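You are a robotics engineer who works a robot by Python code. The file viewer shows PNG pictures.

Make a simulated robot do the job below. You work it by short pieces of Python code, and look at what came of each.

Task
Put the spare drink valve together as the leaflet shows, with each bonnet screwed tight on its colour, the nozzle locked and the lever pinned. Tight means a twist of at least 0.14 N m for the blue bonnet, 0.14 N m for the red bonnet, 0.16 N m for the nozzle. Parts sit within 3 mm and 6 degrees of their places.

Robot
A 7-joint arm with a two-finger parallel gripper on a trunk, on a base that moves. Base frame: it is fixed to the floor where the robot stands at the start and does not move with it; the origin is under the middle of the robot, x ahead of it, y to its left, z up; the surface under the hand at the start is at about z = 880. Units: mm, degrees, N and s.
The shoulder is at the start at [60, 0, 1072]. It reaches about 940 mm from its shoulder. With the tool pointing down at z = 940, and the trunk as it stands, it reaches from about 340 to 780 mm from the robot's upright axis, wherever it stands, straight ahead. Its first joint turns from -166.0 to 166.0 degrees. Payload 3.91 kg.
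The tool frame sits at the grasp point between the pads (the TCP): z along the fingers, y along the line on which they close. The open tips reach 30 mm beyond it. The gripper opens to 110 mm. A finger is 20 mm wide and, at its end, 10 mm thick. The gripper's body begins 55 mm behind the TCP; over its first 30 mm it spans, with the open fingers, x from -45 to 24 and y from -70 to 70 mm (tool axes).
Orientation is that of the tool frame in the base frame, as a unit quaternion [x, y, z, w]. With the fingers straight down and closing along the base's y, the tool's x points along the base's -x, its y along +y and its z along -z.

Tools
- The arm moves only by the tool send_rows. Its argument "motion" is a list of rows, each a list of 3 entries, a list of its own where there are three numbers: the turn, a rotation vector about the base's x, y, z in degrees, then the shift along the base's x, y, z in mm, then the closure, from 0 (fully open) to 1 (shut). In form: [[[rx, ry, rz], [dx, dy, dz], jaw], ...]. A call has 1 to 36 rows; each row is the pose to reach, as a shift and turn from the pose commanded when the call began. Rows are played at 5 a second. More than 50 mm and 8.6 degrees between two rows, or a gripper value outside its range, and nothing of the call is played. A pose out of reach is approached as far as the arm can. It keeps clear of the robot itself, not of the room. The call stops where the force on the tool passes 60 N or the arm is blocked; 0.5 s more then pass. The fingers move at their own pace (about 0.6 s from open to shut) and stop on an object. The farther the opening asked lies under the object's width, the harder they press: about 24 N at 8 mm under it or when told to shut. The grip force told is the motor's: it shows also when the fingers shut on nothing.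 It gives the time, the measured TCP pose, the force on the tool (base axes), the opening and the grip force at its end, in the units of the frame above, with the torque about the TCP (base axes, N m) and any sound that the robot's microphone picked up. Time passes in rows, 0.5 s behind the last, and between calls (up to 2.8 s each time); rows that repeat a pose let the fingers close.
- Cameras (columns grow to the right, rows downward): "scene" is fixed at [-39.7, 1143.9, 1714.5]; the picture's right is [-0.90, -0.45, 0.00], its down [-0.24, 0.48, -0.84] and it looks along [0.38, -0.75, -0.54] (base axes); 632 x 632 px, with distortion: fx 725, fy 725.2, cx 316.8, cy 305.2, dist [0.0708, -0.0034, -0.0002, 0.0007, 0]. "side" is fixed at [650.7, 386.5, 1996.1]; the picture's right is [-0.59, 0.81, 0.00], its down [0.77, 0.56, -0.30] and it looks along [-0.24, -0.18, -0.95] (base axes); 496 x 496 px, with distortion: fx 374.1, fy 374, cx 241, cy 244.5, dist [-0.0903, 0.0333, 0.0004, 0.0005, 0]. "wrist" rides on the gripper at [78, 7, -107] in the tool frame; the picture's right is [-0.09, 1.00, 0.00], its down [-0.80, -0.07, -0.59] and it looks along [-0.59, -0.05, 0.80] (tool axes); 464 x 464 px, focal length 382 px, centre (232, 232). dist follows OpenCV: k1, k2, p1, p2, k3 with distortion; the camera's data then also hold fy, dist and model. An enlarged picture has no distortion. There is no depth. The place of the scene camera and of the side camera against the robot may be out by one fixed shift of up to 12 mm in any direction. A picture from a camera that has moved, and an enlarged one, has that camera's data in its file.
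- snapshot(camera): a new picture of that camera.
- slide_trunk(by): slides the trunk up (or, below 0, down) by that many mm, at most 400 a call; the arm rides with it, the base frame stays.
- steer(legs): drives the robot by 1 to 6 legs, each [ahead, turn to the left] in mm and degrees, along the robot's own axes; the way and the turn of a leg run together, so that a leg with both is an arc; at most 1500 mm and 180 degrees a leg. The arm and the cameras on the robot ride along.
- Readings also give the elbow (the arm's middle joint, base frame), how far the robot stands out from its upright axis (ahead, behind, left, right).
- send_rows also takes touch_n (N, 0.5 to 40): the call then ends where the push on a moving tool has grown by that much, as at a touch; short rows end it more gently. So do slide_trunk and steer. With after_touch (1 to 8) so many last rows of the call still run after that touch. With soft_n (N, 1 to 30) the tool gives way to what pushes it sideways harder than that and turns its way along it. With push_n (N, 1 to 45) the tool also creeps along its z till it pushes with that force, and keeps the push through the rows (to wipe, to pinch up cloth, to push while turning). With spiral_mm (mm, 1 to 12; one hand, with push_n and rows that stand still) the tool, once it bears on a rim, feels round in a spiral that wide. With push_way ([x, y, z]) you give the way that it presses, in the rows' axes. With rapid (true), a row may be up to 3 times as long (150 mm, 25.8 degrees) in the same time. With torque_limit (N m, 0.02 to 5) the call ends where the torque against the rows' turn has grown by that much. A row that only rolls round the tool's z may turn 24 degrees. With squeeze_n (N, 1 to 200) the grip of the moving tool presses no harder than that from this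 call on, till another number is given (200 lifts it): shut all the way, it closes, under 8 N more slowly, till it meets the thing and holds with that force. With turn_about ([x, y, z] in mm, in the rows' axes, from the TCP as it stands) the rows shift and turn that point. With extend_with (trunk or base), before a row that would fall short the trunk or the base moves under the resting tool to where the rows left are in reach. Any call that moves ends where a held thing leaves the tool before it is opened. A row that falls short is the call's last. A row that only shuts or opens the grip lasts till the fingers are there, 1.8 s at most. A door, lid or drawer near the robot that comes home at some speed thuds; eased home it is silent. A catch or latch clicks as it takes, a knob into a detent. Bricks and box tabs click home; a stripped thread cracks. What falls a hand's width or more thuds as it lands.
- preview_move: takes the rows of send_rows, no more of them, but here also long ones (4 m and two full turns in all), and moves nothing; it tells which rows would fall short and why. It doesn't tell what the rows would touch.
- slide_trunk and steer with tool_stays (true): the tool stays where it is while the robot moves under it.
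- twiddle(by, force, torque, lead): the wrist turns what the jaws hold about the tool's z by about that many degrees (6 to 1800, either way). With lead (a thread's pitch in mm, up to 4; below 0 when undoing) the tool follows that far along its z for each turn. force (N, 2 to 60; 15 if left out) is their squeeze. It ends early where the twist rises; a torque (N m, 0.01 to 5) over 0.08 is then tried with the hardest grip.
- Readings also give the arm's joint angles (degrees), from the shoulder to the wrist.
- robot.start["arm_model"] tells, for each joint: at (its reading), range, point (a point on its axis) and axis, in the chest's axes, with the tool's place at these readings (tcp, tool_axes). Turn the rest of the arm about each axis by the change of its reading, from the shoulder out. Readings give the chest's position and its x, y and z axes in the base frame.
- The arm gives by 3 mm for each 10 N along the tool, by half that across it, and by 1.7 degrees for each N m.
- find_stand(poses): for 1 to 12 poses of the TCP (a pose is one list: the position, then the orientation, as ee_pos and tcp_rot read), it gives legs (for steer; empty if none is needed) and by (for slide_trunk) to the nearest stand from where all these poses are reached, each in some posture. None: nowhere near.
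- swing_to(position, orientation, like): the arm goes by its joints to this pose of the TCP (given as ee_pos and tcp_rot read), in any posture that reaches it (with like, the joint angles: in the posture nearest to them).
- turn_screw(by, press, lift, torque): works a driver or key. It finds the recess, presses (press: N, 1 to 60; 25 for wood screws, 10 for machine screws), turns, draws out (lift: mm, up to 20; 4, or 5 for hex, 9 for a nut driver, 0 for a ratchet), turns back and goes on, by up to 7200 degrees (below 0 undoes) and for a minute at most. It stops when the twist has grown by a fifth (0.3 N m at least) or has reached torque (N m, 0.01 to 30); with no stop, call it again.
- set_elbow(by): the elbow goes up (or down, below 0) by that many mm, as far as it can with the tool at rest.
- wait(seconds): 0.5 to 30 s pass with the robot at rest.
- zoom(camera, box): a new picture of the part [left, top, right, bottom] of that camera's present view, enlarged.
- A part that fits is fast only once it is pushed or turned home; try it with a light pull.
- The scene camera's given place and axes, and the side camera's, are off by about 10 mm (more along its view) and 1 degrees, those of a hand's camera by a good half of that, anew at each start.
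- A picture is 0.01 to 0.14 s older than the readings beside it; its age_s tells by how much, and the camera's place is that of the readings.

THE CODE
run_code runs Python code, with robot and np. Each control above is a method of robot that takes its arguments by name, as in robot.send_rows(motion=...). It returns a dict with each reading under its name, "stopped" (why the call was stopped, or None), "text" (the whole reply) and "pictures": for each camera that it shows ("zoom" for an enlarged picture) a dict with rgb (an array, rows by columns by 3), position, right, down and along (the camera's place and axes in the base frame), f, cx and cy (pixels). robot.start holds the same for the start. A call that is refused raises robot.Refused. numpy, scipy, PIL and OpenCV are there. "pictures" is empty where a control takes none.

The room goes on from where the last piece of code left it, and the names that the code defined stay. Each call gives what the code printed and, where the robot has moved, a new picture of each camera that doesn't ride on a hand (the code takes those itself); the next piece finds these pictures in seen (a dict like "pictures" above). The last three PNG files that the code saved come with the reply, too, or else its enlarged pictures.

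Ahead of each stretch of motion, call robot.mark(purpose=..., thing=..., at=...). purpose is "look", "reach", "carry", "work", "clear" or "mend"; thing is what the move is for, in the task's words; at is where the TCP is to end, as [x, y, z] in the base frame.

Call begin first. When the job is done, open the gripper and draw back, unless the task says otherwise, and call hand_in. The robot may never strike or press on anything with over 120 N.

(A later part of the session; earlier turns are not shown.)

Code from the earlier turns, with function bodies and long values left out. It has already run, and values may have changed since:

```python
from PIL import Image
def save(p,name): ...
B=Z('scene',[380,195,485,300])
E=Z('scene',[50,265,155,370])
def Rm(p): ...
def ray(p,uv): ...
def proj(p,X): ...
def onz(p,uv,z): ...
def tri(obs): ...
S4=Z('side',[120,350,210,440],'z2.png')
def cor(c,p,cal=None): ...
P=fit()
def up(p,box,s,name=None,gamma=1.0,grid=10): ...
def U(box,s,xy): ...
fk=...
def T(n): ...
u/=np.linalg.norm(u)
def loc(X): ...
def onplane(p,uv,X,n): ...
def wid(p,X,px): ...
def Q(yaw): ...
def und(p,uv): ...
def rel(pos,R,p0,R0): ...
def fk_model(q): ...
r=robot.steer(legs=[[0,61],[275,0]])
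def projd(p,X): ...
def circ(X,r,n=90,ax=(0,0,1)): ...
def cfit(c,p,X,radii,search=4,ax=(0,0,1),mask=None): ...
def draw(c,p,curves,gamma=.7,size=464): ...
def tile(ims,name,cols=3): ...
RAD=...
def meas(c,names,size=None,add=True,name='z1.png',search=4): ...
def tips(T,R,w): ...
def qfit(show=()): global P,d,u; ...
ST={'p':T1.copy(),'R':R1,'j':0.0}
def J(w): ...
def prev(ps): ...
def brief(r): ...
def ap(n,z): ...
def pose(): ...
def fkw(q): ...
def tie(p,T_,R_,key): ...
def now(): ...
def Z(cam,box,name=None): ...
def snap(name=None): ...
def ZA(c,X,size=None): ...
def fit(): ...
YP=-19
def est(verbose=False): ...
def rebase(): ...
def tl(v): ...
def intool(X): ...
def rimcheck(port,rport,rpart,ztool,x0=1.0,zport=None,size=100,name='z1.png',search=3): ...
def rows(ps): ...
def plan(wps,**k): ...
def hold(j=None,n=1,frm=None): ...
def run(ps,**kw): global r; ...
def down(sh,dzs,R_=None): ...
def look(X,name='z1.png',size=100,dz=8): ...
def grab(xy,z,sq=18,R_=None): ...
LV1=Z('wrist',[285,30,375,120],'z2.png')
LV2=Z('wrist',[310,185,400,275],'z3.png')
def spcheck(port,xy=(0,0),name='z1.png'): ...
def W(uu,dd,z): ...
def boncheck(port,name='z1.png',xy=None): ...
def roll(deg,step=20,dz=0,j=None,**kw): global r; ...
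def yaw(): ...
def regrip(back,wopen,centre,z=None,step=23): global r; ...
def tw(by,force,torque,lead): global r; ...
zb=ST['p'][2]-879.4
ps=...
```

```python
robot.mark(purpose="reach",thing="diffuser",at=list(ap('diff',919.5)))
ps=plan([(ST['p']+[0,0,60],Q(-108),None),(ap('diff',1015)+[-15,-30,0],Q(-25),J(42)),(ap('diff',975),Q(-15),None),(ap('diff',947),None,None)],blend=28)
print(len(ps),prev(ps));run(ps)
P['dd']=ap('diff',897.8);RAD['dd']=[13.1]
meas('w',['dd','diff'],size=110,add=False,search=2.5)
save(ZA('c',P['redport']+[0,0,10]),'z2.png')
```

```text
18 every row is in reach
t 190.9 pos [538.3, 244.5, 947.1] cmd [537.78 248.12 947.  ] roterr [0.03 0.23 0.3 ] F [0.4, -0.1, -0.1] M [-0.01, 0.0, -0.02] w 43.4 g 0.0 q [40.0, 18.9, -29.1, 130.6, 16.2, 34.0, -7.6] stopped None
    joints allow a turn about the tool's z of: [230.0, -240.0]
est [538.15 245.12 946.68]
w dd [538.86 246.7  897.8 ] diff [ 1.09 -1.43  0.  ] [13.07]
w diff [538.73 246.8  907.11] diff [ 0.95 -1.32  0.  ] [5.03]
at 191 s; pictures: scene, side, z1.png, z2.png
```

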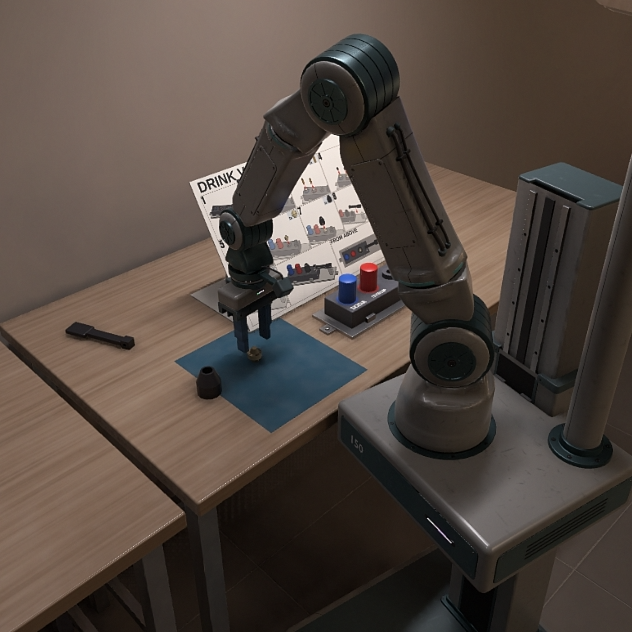

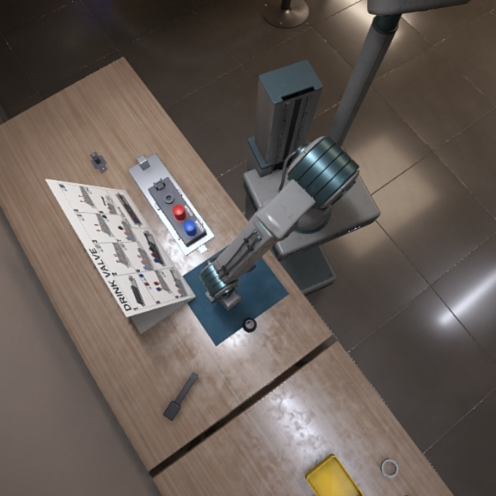

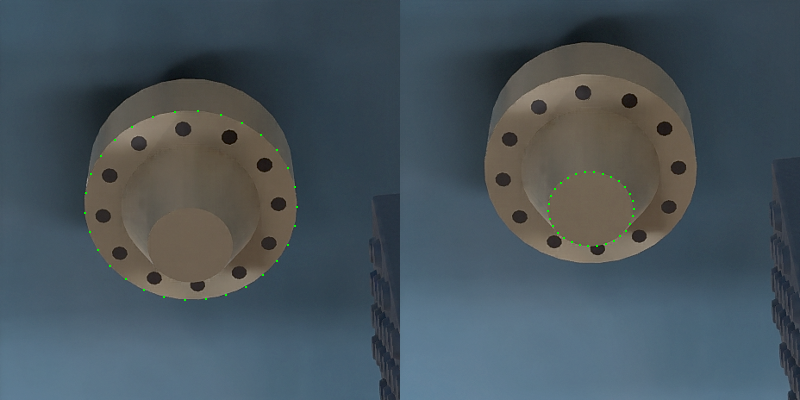

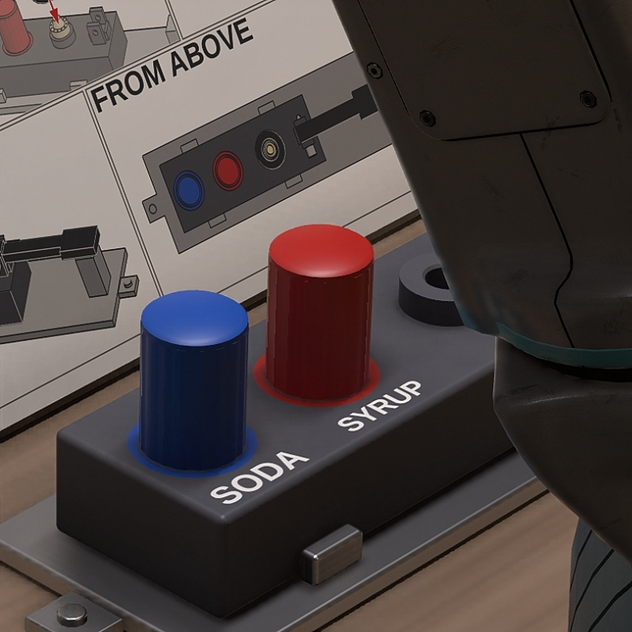

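```python
grab([538.7,246.7],920.3,sq=200)
zb=ST['p'][2]-879.4;print('bottom in tool z',zb)
assert 22<r['gripper_width']<28
robot.mark(purpose="carry",thing="diffuser",at=list(ap('seat',968)))
ps=plan([(ST['p']+[-8,-12,112],None,None),(ap('seat',1036),Q(YP),None),(ap('seat',984),None,None)],blend=28)
print(len(ps),prev(ps));run(ps)
def difcheck(name='z1.png'):
    pw=ZA('w',tl([0,0,zb-3]),130);pc=cor('w',pw)
    Xt,rt,_=cfit('w',pw,tl([0,0,zb-18.4]),[13.07],3);print('disc in tool',intool(Xt),rt)
    Xc,rc,_=cfit('w',pw,Xt+[0,0,9.3],[5.03],1.5);print('cone in tool',intool(Xc),rc)
    X0=ap('seat',936.7);cy2=proj(pc,X0)[1]
    Xr,rr,_=cfit('w',pw,X0,[16.45],2,mask=lambda q:q[:,1]<cy2);print('seat',Xr,rr)
    Xb=Xt+ST['R'].apply([0,0,18.4]);print('bottom',Xb,'SHIFT',Xr-Xb)
    cv=[circ(Xt,13.07,36),circ(Xb,7.4,24),circ(Xr,rr[0],36)]
    G=ZA('c',ap('seat',945));tile([draw('w',pw,cv,size=640),draw('c',G,cv,size=632*3,gamma=.5)[628:1268,628:1268]],name)
    return Xr-Xb
sh=difcheck()
```

```text
t 192.8 pos [540.0, 251.1, 921.0] cmd [538.7 246.7 920.3] roterr [-0.08  0.24  0.3 ] F [0.5, 0.0, 0.3] M [0.03, -0.01, -0.03] w 25.0 g 23.9 q [41.8, 22.5, -26.4, 131.2, 19.7, 30.1, -10.0] stopped None
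    mean force: [0.1, 0.25, 0.21]
    joints allow a turn about the tool's z of: [230.0, -240.0]
est [539.81 251.07 920.83]
bottom in tool z 41.429087459450784
14 every row is in reach
t 196.1 pos [400.5, -64.8, 986.0] cmd [402.3  -64.13 984.  ] roterr [-0.04 -0.23  0.11] F [-0.4, -0.1, -0.5] M [-0.03, 0.0, 0.03] w 24.9 g 23.8 q [79.8, 23.8, -44.0, 119.1, 23.3, 45.6, -60.2] stopped None
    joints allow a turn about the tool's z of: [270.0, -130.0]
est [400.29 -65.36 985.31]
disc in tool [ 0.66 -0.   23.03] [13.1]
cone in tool [ 0.87  0.03 13.73] [5.04]
seat [402.76 -64.27 936.7 ] [16.55]
bottom [399.83 -65.15 943.88] SHIFT [ 2.92  0.88 -7.18]
at 196 s; pictures: scene, side, z1.png
```

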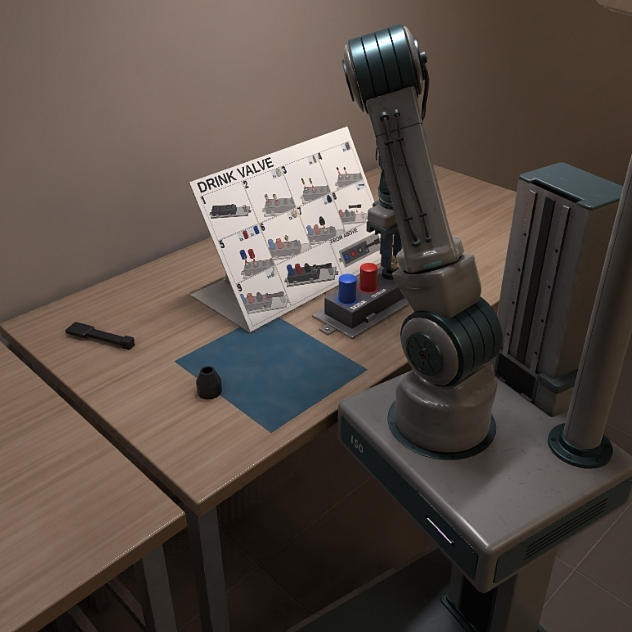

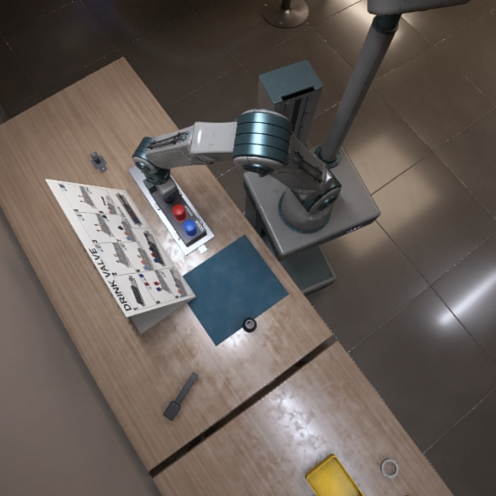

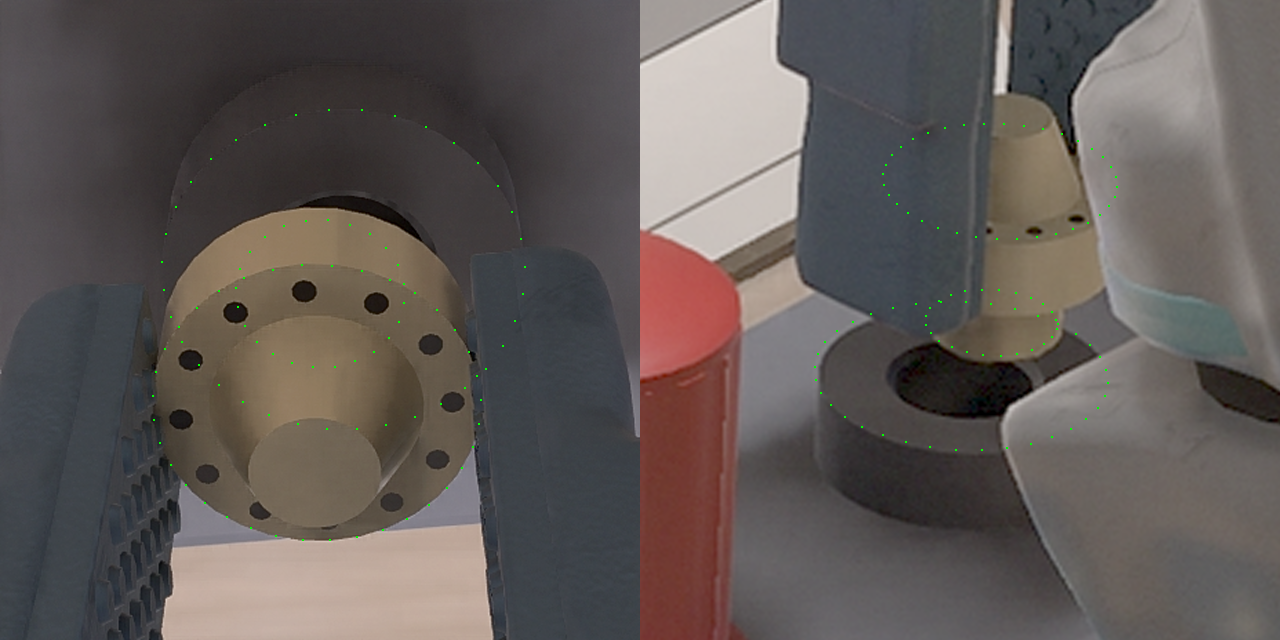

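```python
run([(ST['p']+[1.8,.4,-2],ST['Rc'],1.0),(ST['p']+[2.8,.5,-4],ST['Rc'],1.0)])
sh=difcheck()
```

```text
t 196.8 pos [403.1, -64.4, 979.7] cmd [403.09 -64.86 981.31] roterr [-0.04 -0.23  0.11] F [0.3, 0.0, -0.7] M [0.0, 0.0, -0.01] w 24.9 g 23.9 q [79.8, 24.3, -43.5, 119.3, 23.9, 45.0, -60.1] stopped None
    joints allow a turn about the tool's z of: [270.0, -160.0]
est [403.1  -64.19 979.61]
disc in tool [ 0.66 -0.01 23.03] [13.1]
cone in tool [ 0.86  0.04 13.73] [5.04]
seat [401.46 -64.58 936.7 ] [16.49]
bottom [402.64 -64.01 938.18] SHIFT [-1.18 -0.56 -1.48]
at 197 s; pictures: scene, side, z1.png
```

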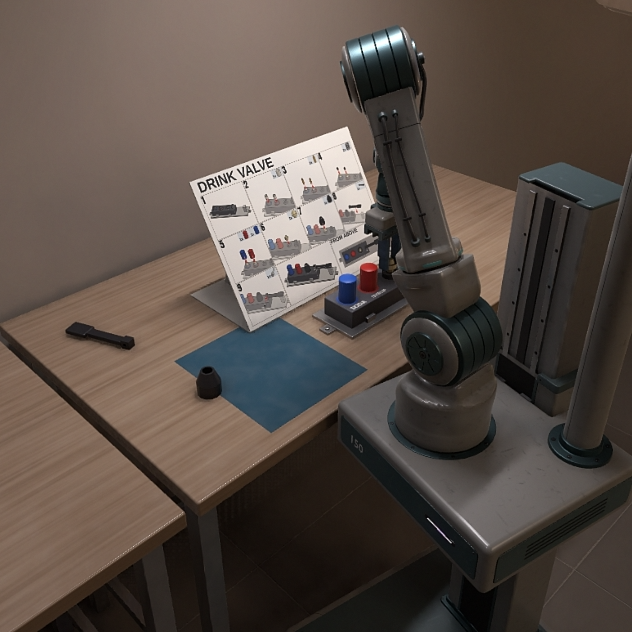

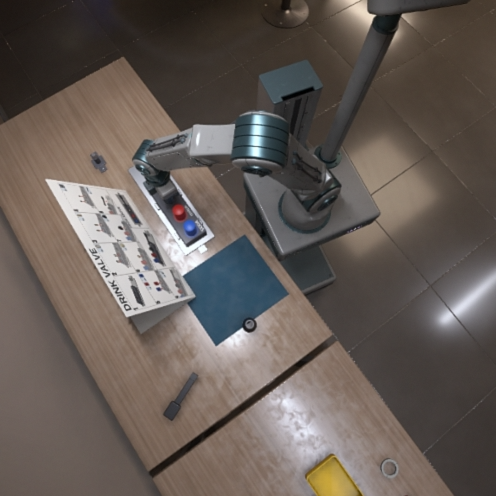

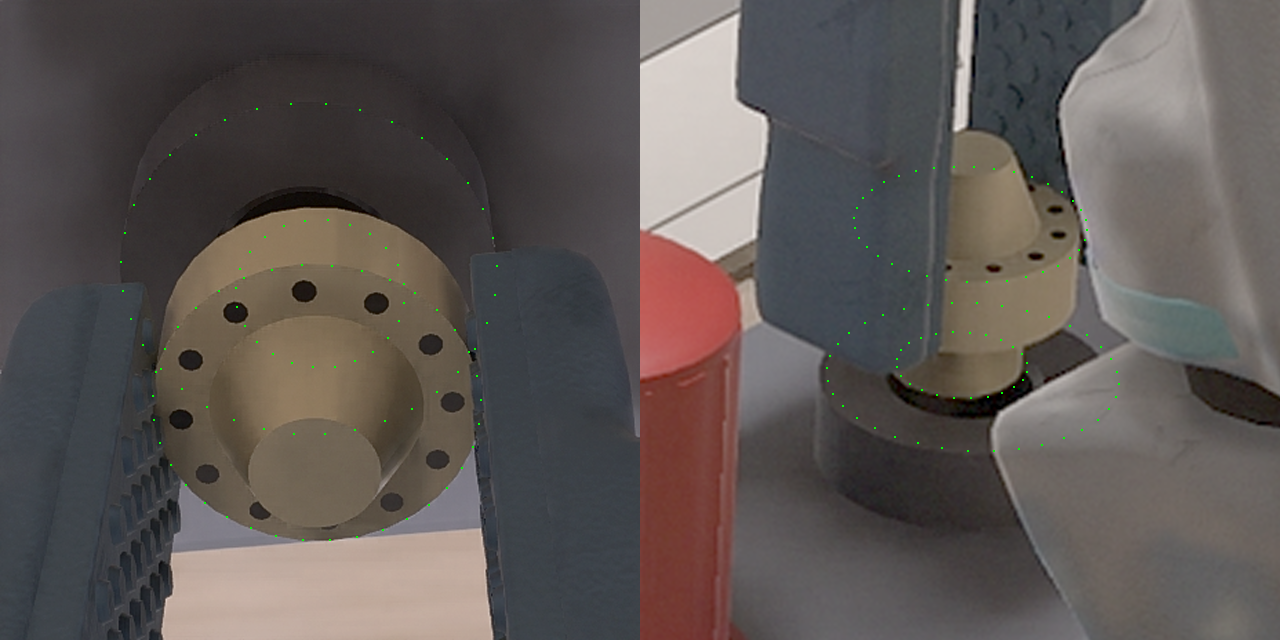

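```python
run(down([-.5,-.7],[.5,2,4,6,8,10,11.3,12,12,12]),touch_n=9)
look(ap('seat',942),size=130,dz=0)
```

```text
t 199.0 pos [402.4, -64.8, 969.9] cmd [402.6  -64.89 967.61] roterr [ 0.09 -0.13  0.11] F [-0.3, 0.9, 4.5] M [0.08, 0.08, -0.04] w 24.9 g 24.1 q [80.9, 25.6, -42.5, 119.6, 25.2, 43.8, -61.3] stopped None
    mean force: [-0.44, 0.9, 4.13]
    joints allow a turn about the tool's z of: [270.0, -160.0]
    heard: snap
est [402.37 -64.67 969.1 ]
at 199 s; pictures: scene, side, z1.png
```

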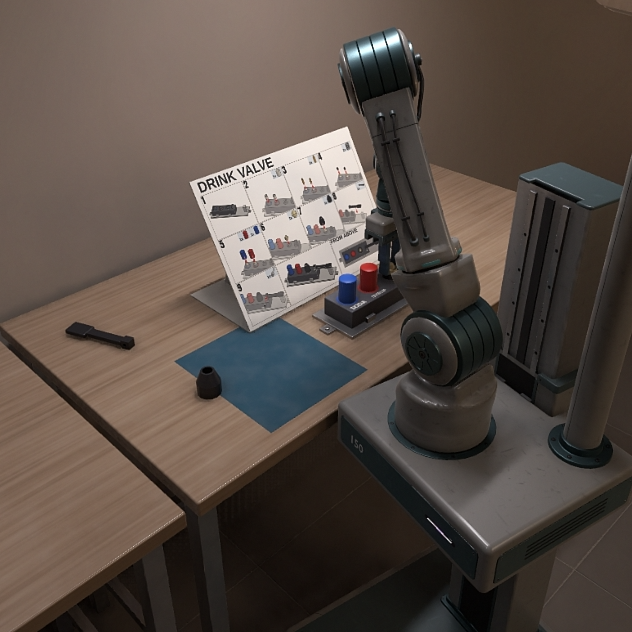

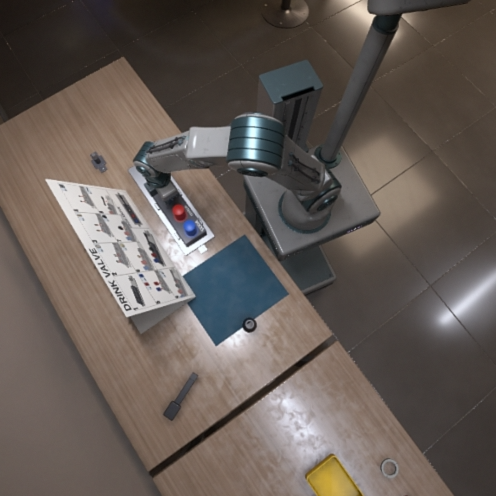

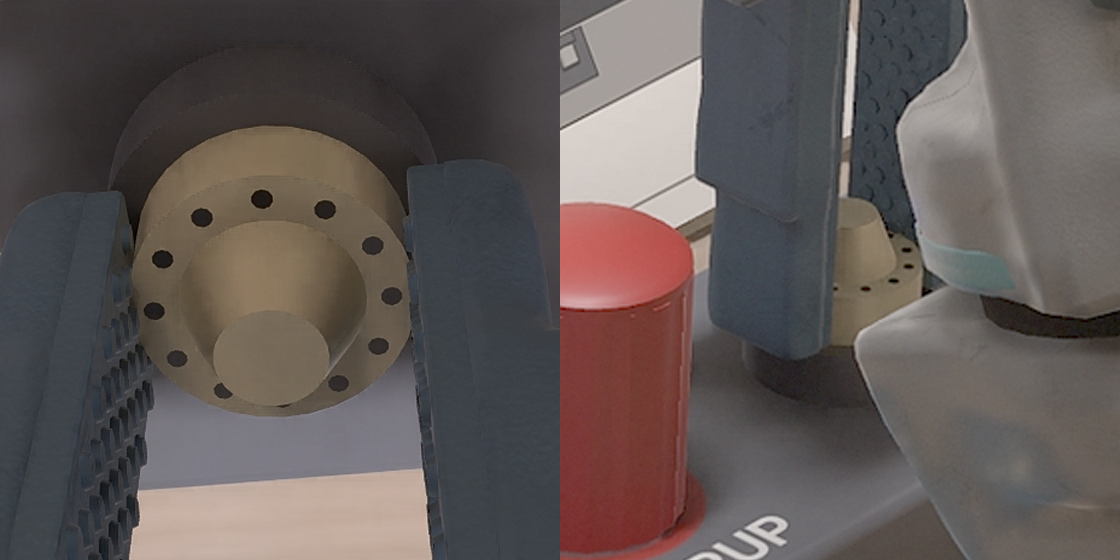

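```python
robot.mark(purpose="work",thing="diffuser",at=list(ST['p']))
run(down([0,0],[-1.2,-2.3,-2.3,-2.3,-2.3]))
```

```text
t 200.1 pos [402.4, -64.8, 969.9] cmd [402.37 -64.67 971.4 ] roterr [ 0.09 -0.13  0.11] F [0.9, 0.0, -2.7] M [0.03, 0.03, 0.01] w 24.9 g 23.9 q [80.9, 25.5, -42.5, 119.7, 25.1, 43.7, -61.3] stopped None
    mean force: [0.4, 0.16, -2.44]
    joints allow a turn about the tool's z of: [270.0, -160.0]
est [402.18 -64.6  969.14]
at 200 s; pictures: scene, side
```

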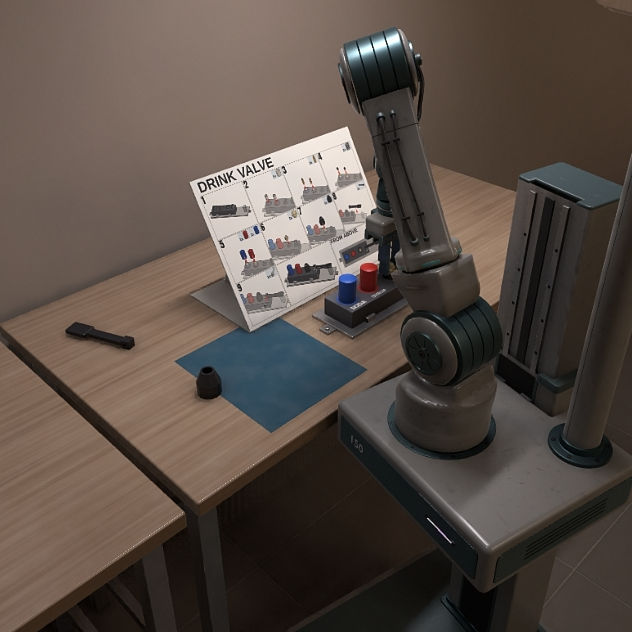

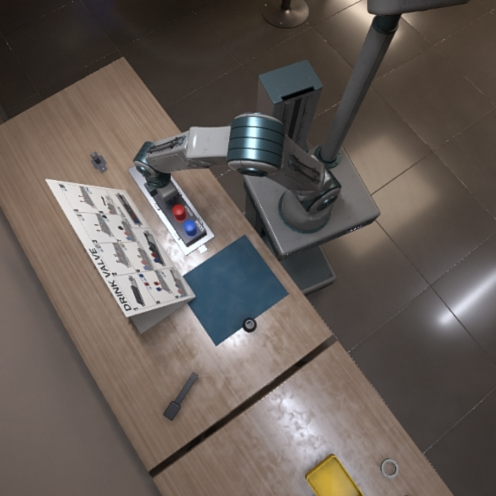

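```python
robot.mark(purpose="clear",thing="diffuser",at=list(ST['p']))
run(hold(J(40),1))
robot.mark(purpose="reach",thing="nozzle",at=list(ap('noz',920)))
ps=plan([(ST['p']+[0,0,72],None,None),([480,150,1030],Q(-5),J(60)),(ap('noz',1010),Q(10),None),(ap('noz',966),None,None)],blend=28)
print(len(ps),prev(ps));run(ps)
meas('w',['noz'],size=170,add=False,search=3)
save(ZA('s',P['seat']),'z2.png')
```

```text
t 200.7 pos [403.1, -64.3, 970.5] cmd [402.18 -64.6  969.14] roterr [ 0.09 -0.13  0.11] F [-0.1, -0.7, -0.7] M [-0.01, 0.01, 0.0] w 39.5 g 0.1 q [80.9, 25.5, -42.6, 119.6, 25.0, 43.9, -61.2] stopped None
    mean force: [-0.22, 0.11, -0.84]
    joints allow a turn about the tool's z of: [270.0, -160.0]
est [402.52 -65.29 970.32]
16 every row is in reach
t 204.3 pos [564.2, 357.7, 964.6] cmd [562.41 358.03 966.  ] roterr [ 0.21  0.25 -0.02] F [-0.4, -0.4, 0.1] M [0.01, 0.02, 0.0] w 58.9 g 0.0 q [30.2, 18.9, -21.6, 124.4, 11.4, 38.7, -10.6] stopped None
    joints allow a turn about the tool's z of: [230.0, -230.0]
est [564.36 358.45 964.9 ]
w noz [562.27 356.96 925.34] diff [-0.14 -1.08  0.  ] [11.94  8.88]
at 204 s; pictures: scene, side, z1.png, z2.png
```

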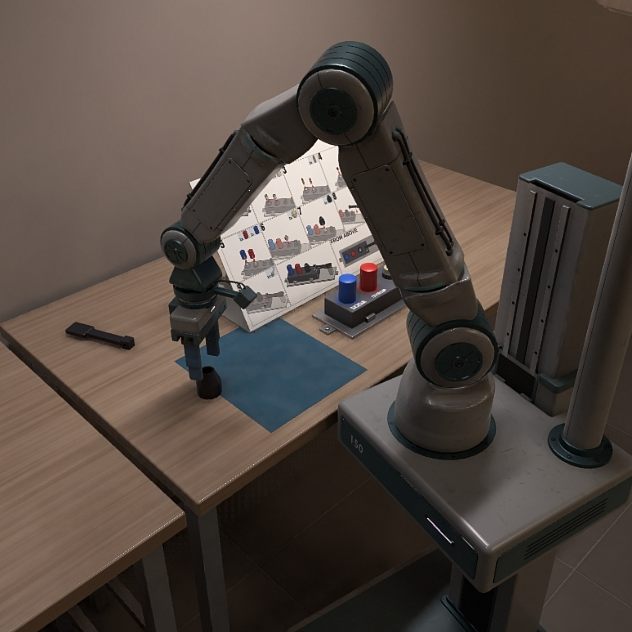

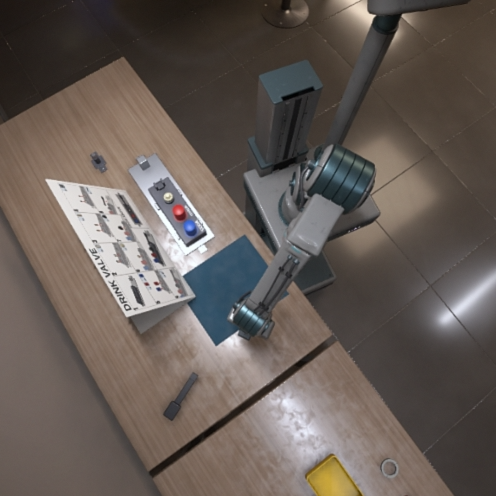

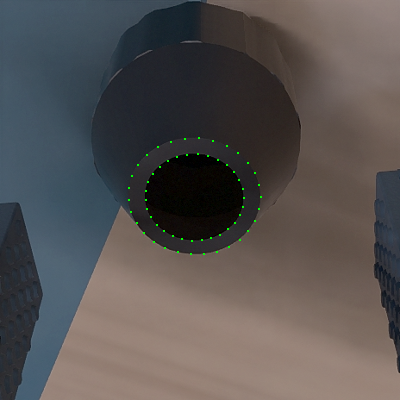

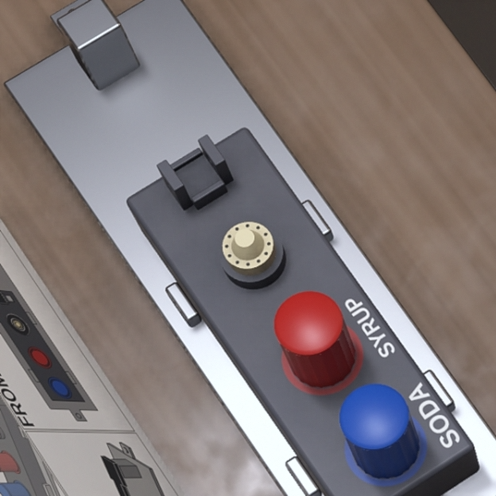

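```python
grab([562.8,357.2],920,sq=200)
zb=ST['p'][2]-879.4;print('bottom in tool z',zb)
assert 38<r['gripper_width']<44
robot.mark(purpose="carry",thing="nozzle",at=list(ap('seat',970)))
ps=plan([(ST['p']+[-8,-12,105],None,None),([480,150,1034],None,None),(ap('seat',1038)+[1,.5,0],Q(0),None),(ap('seat',993)+[1,.5,0],None,None)],blend=28)
print(len(ps),prev(ps));run(ps)
def nozcheck(name='z1.png',seat=True):
    pw=ZA('w',tl([0,0,zb-12]),200);pc=cor('w',pw)
    Xt,rt,_=cfit('w',pw,tl([0,0,zb-46]),[11.95,8.9],3);print('top in tool',intool(Xt),rt)
    X0=ap('seat',927.5);cy2=proj(pc,X0)[1];Xr=X0;rr=[16.45]
    if seat: Xr,rr,_=cfit('w',pw,X0,[16.45],2,mask=lambda q:q[:,1]<cy2-20);print('seat',Xr,rr)
    p2_=ZA('w',ap('redport',972),150);Xq,rq,_=cfit('w',p2_,ap('redport',972),[17.1],2);print('red top',Xq,rq,'seat from it',Xq+66*u)
    Xb=Xt+ST['R'].apply([0,0,46]);print('bottom',Xb,'SHIFT',Xr-Xb)
    cv=[circ(Xt,11.95,36),circ(Xb,21.1,48),circ(Xr,rr[0],36),circ(Xr+[0,0,9.2],rr[0],36)]
    G=ZA('c',ap('seat',950));tile([draw('w',pw,cv,size=640,gamma=.5),draw('c',G,cv,size=632*3,gamma=.5)[628:1268,628:1268]],name)
    return Xr-Xb
sh=nozcheck()
```

```text
t 206.5 pos [562.1, 358.3, 920.4] cmd [562.8 357.2 920. ] roterr [0.22 0.13 0.21] F [0.1, 0.1, 0.0] M [0.0, 0.0, 0.0] w 41.1 g 24.1 q [32.7, 24.1, -19.0, 126.4, 15.1, 31.7, -14.3] stopped None
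    mean force: [-0.24, 0.19, 0.12]
    joints allow a turn about the tool's z of: [230.0, -230.0]
est [562.28 357.91 920.92]
bottom in tool z 41.51991787078407
16 every row is in reach
t 210.2 pos [403.1, -64.9, 993.9] cmd [403.3  -63.63 993.  ] roterr [-0.11 -0.11  0.23] F [-0.8, 0.0, 0.2] M [-0.02, -0.02, 0.04] w 41.1 g 24.2 q [79.5, 23.0, -43.9, 118.4, 22.0, 46.6, -77.8] stopped None
    joints allow a turn about the tool's z of: [290.0, -110.0]
est [403.04 -65.18 992.96]
top in tool [-0.16  0.17 -4.48] [11.94  8.92]
seat [399.91 -62.51 927.5 ] [16.77]
red top [425.4   -0.17 972.  ] [17.26] seat from it [404.14 -62.66 972.  ]
bottom [403.27 -65.08 951.44] SHIFT [ -3.35   2.57 -23.94]
at 210 s; pictures: scene, side, z1.png
```

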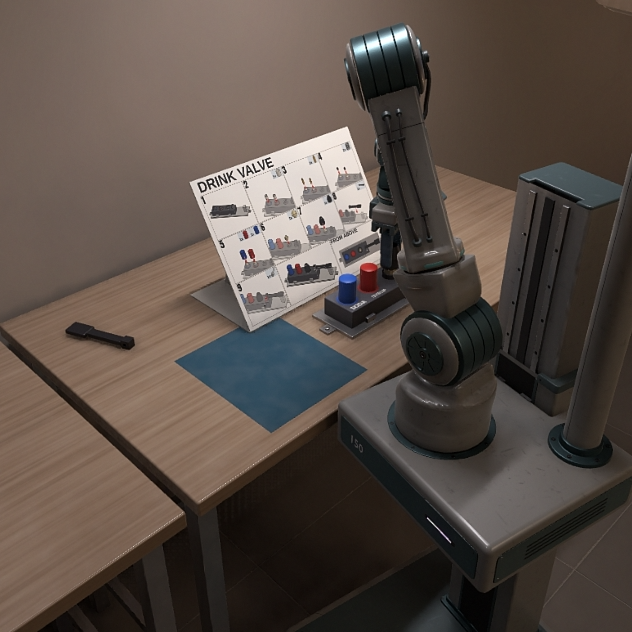

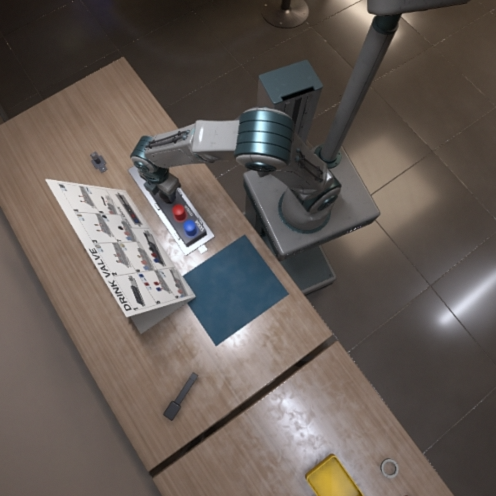

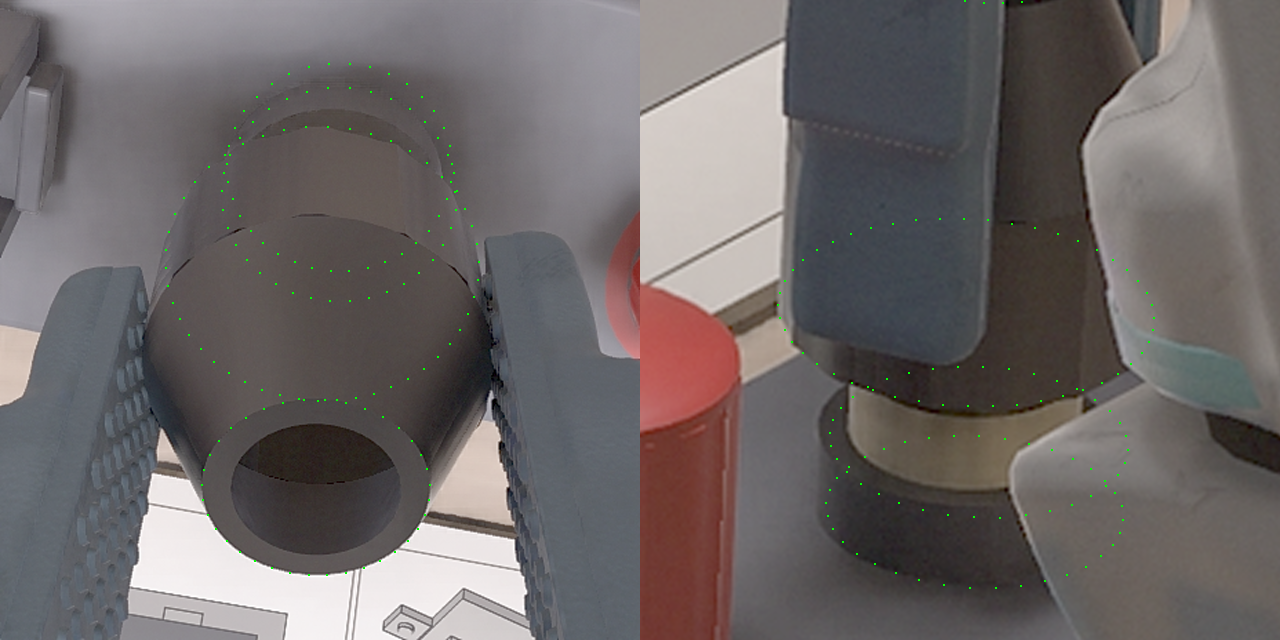

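```python
def seatpos(name='z1.png'):
    p2_=ZA('w',ap('redport',927.5),130);X0=ap('redport',927.5);c0=proj(cor('w',p2_),X0)
    Xq,rq,_=cfit('w',p2_,X0,[20.95,17.45],2.5,mask=lambda q:(q[:,1]-c0[1])+(q[:,0]-c0[0])<20);print('ring',Xq,rq,'seat',Xq+66.1*u)
    pw=ZA('w',ap('seat',936),110);Xs=Xq+66.1*u
    tile([draw('w',pw,[circ(Xs,16.45,36),circ(Xs+[0,0,9.2],16.45,36),circ(Xs+[0,0,9.2],13.1,36)],size=560,gamma=.5),draw('w',p2_,[circ(Xq,rq[0],36)],size=560,gamma=.5)],name)
    return Xs
Xs=seatpos();print(Xs-tl([-.16,.17,zb]))
```

```text
ring [423.52  -1.23 927.5 ] [20.96 17.52] seat [402.23 -63.81 927.5 ]
[ -1.04   1.27 -23.94]
at 210 s; pictures: z1.png
```

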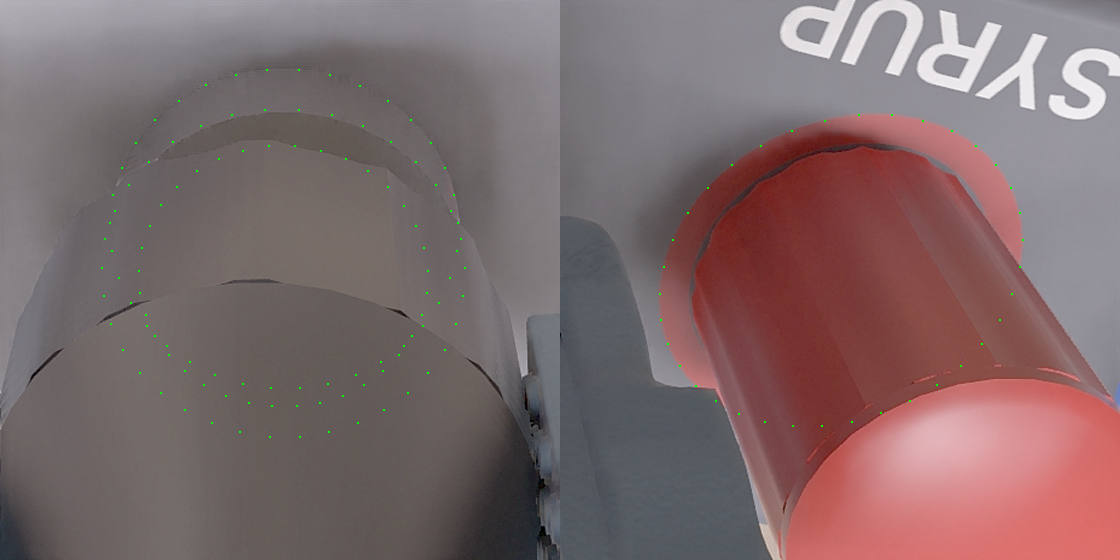

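```python
run(down([-.7,1.1],[3,7,10,12,14,16,18,20,22,24,26,27]),touch_n=4)
Xs=seatpos();print(Xs-tl([-.16,.17,zb]));look(ap('seat',945),name='z2.png',size=200,dz=0)
```

```text
t 212.6 pos [402.1, -63.0, 972.7] cmd [402.34 -64.08 965.96] roterr [ 0.   -0.11  0.23] F [0.5, 0.4, 0.9] M [0.01, -0.02, 0.02] w 41.1 g 24.4 q [81.1, 24.8, -42.2, 119.8, 24.1, 43.9, -79.7] stopped stopped in row 10: the force on the tool changed by as much as was asked; the commanded pose now lies on the row's line, as far along as the tool got
    joints allow a turn about the tool's z of: [290.0, -140.0]
    stopped in row 10: the force on the tool changed by as much as was asked; the commanded pose now lies on the row's line, as far along as the tool got
est [401.93 -63.38 972.81]
ring [423.58  -0.9  927.5 ] [20.94 17.48] seat [402.29 -63.48 927.5 ]
[ 0.15 -0.29 -3.79]
at 213 s; pictures: scene, side, z1.png, z2.png
```

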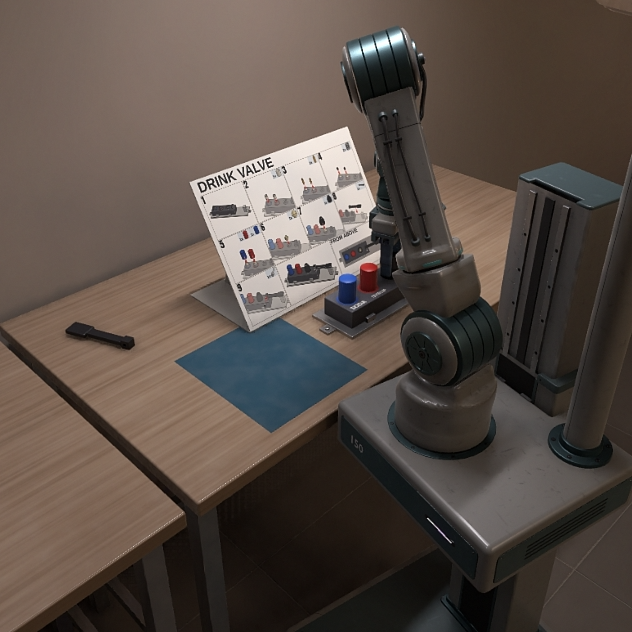

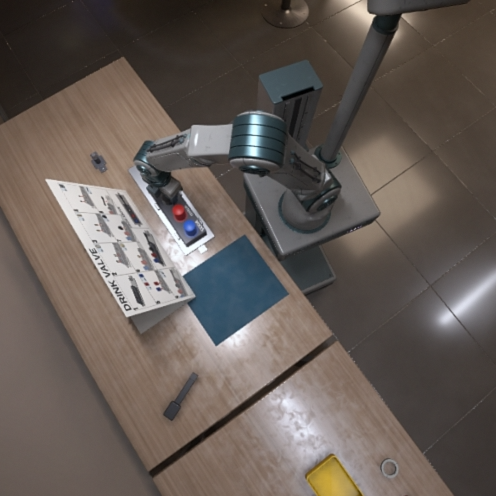

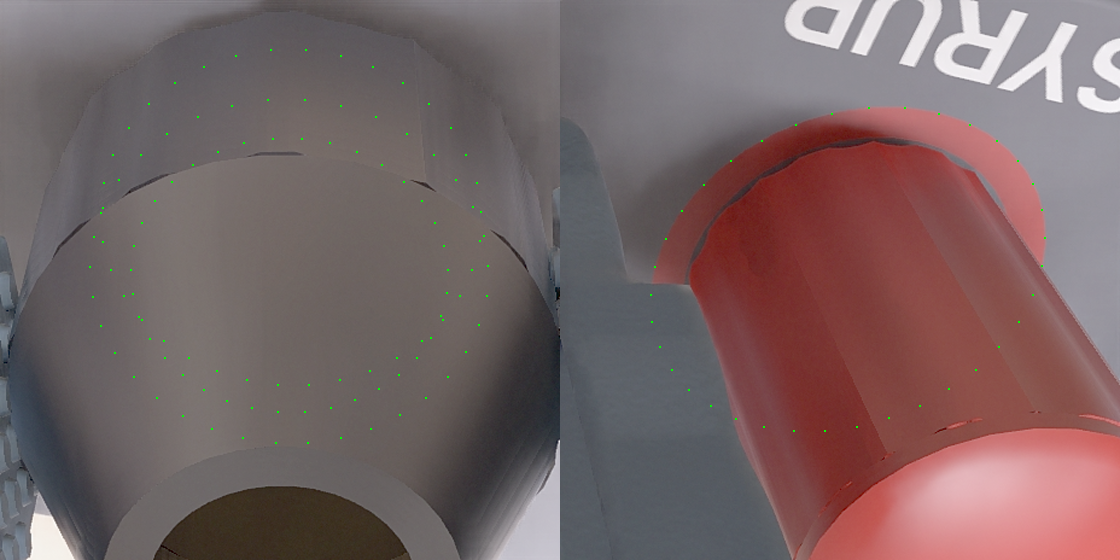

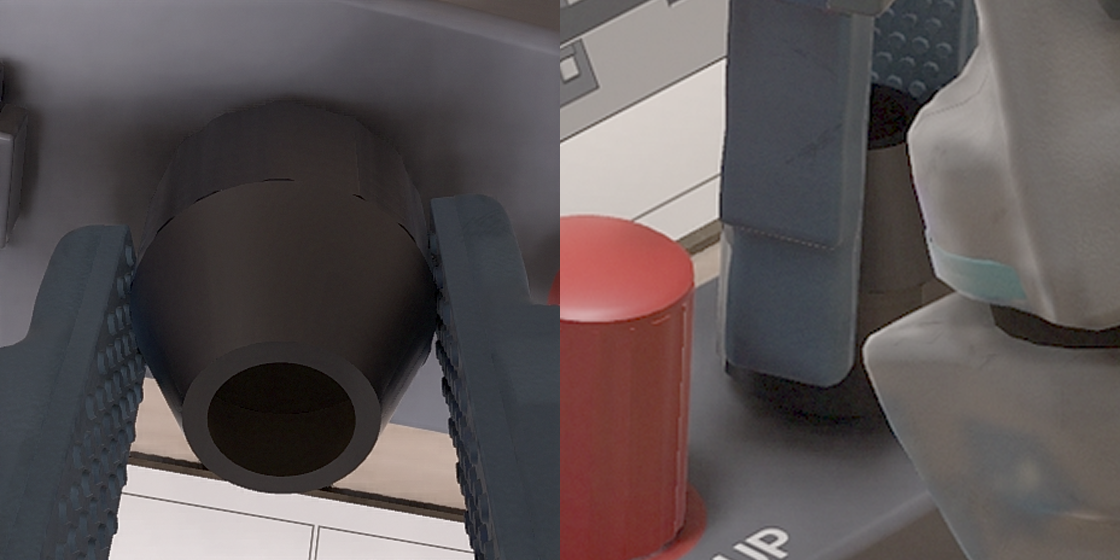

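```python
robot.mark(purpose="work",thing="nozzle",at=list(ap('seat',969.5)))
run(down([0,0],[1.5]))
tw(480,20,0.24,4.0)
look(ap('seat',945),size=200,dz=0)
P['nz']=ap('seat',973.5);RAD['nz']=[11.95,8.9];meas('w',['nz'],size=170,add=False,name='z2.png')
```

```text
t 213.0 pos [402.1, -63.0, 972.7] cmd [401.93 -63.38 971.31] roterr [ 0.   -0.11  0.23] F [-1.8, -0.6, 3.9] M [-0.01, 0.1, 0.01] w 41.1 g 24.1 q [81.0, 24.9, -42.2, 119.8, 24.1, 43.9, -79.6] stopped None
    joints allow a turn about the tool's z of: [290.0, -140.0]
est [402.06 -63.19 972.59]
t 222.9 pos [402.7, -64.2, 969.2] cmd [402.06 -63.19 972.59] roterr [  -0.12    0.18 -116.5 ] F [-0.6, 0.1, -0.6] M [0.01, -0.01, -0.03] w 63.0 g 0.2 q [65.3, 36.3, -64.9, 119.7, 42.9, 51.9, 20.2] stopped the twist at the wrist rose to the torque asked for
    mean force: [0.0, 0.2, 0.39]
    fingers rolled: 173.0
    strokes: 3
    stopped: the twist at the wrist rose to the torque asked for
est [401.56 -64.44 969.9 ] yaw -116.24868135110583 [ -0.12   0.04 -57.3 ]
w nz [401.59 -64.17 973.5 ] diff [-0.71 -0.04  0.  ] [11.97  8.98]
at 223 s; pictures: scene, side, z1.png, z2.png
```

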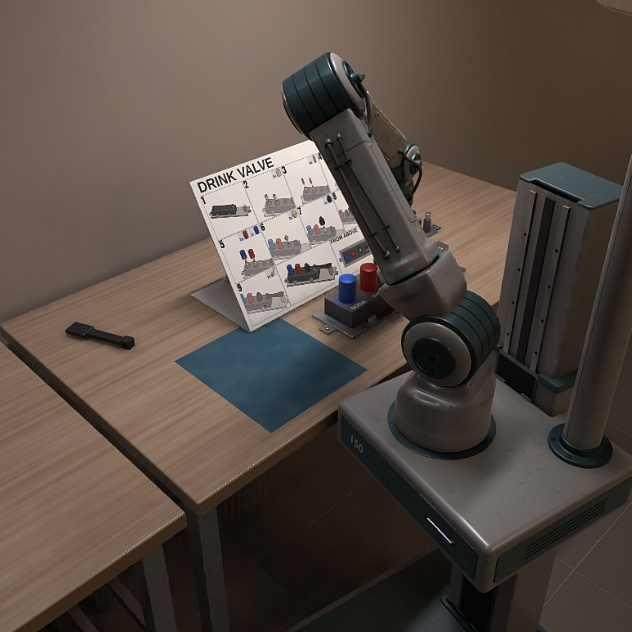

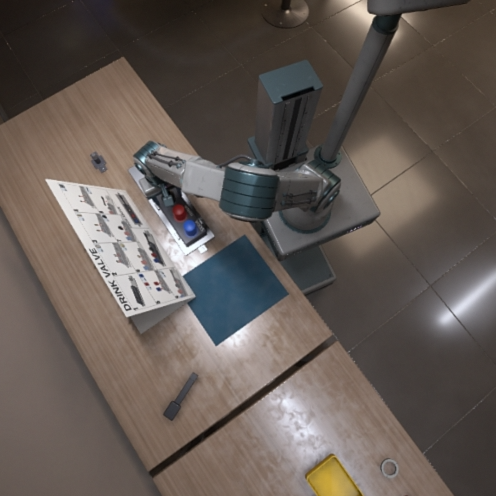

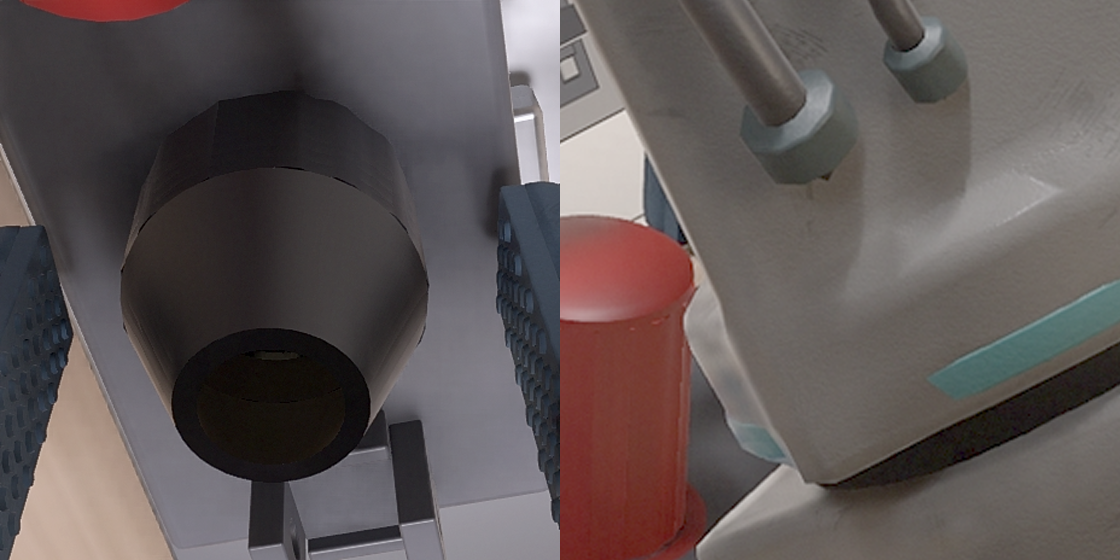

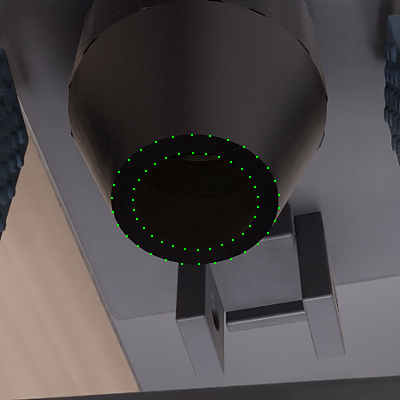

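```python
Ec=cor('c',E);S4c=cor('s',S4);L1c=cor('w',LV1);L2c=cor('w',LV2)
LP={}
for nm,a,b,(pc_,c_) in [('hub end +',(776,291),(622,117),(L1c,(318,103))),('hub end -',(840,231),(541,63),(L1c,(128,170))),('hub in +',(679,266),(564,203),(L1c,(345,293))),('hub in -',(747,206),(483,149),(L1c,(163,349))),
 ('pad in +',(251,194),(337,628),(L2c,(345,103))),('pad in -',(362,99),(205,530),(L2c,(113,166))),('pad end +',(30,142),(198,845),(L2c,(383,356))),('pad end -',(152,44),(66,748),(L2c,(162,408)))]:
    X,e=tri([(Ec,U((80,320),2,a)),(S4c,U((220,100),3,b)),(pc_,c_)]);LP[nm]=X;print(nm,X,np.array(e))
hub=np.mean([LP[k] for k in LP if k.startswith('hub')],0);pad=np.mean([LP[k] for k in LP if k.startswith('pad')],0);print(hub,pad,np.degrees(np.arctan2(*(pad-hub)[[1,0]])))
FK={k:T(k)[0] for k in fk};forkc=np.mean(list(FK.values()),0);print('fork',forkc,loc(forkc),np.degrees(np.arctan2(u[1],u[0])))
up(B,(295,265,425,445),5,'z1.png',.6)
g=Z('scene',[283,195,388,300]);tile([up(g,(370,35,520,185),4,None,.6,0),up(g,(165,375,315,525),4,None,.6,0)],'z2.png')
FKW=ZA('w',forkc,130);Image.fromarray(draw('w',FKW,[np.array(list(FK.values()))],size=700,gamma=.6)).save('z3.png')
```

```text
hub end + [761.03 324.02 896.54] [0.25 0.27 0.4 ]
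hub end - [762.44 306.69 896.13] [0.46 0.46 0.72]
hub in + [778.67 324.93 896.3 ] [0.51 0.42 0.24]
hub in - [779.82 307.5  895.9 ] [0.5  0.3  0.59]
pad in + [856.31 335.19 891.7 ] [0.16 0.51 0.42]
pad in - [857.85 307.15 891.92] [0.42 0.4  0.42]
pad end + [897.94 338.21 891.02] [0.73 0.84 0.51]
pad end - [899.15 309.49 891.42] [0.45 0.74 0.82]
[770.49 315.78 896.22] [877.81 322.51 891.52] 3.5848972100039544
fork [ 384.83 -115.13  951.41] [180.12  -0.12 951.41] -108.78908921487017
at 223 s; pictures: z1.png, z2.png, z3.png
```

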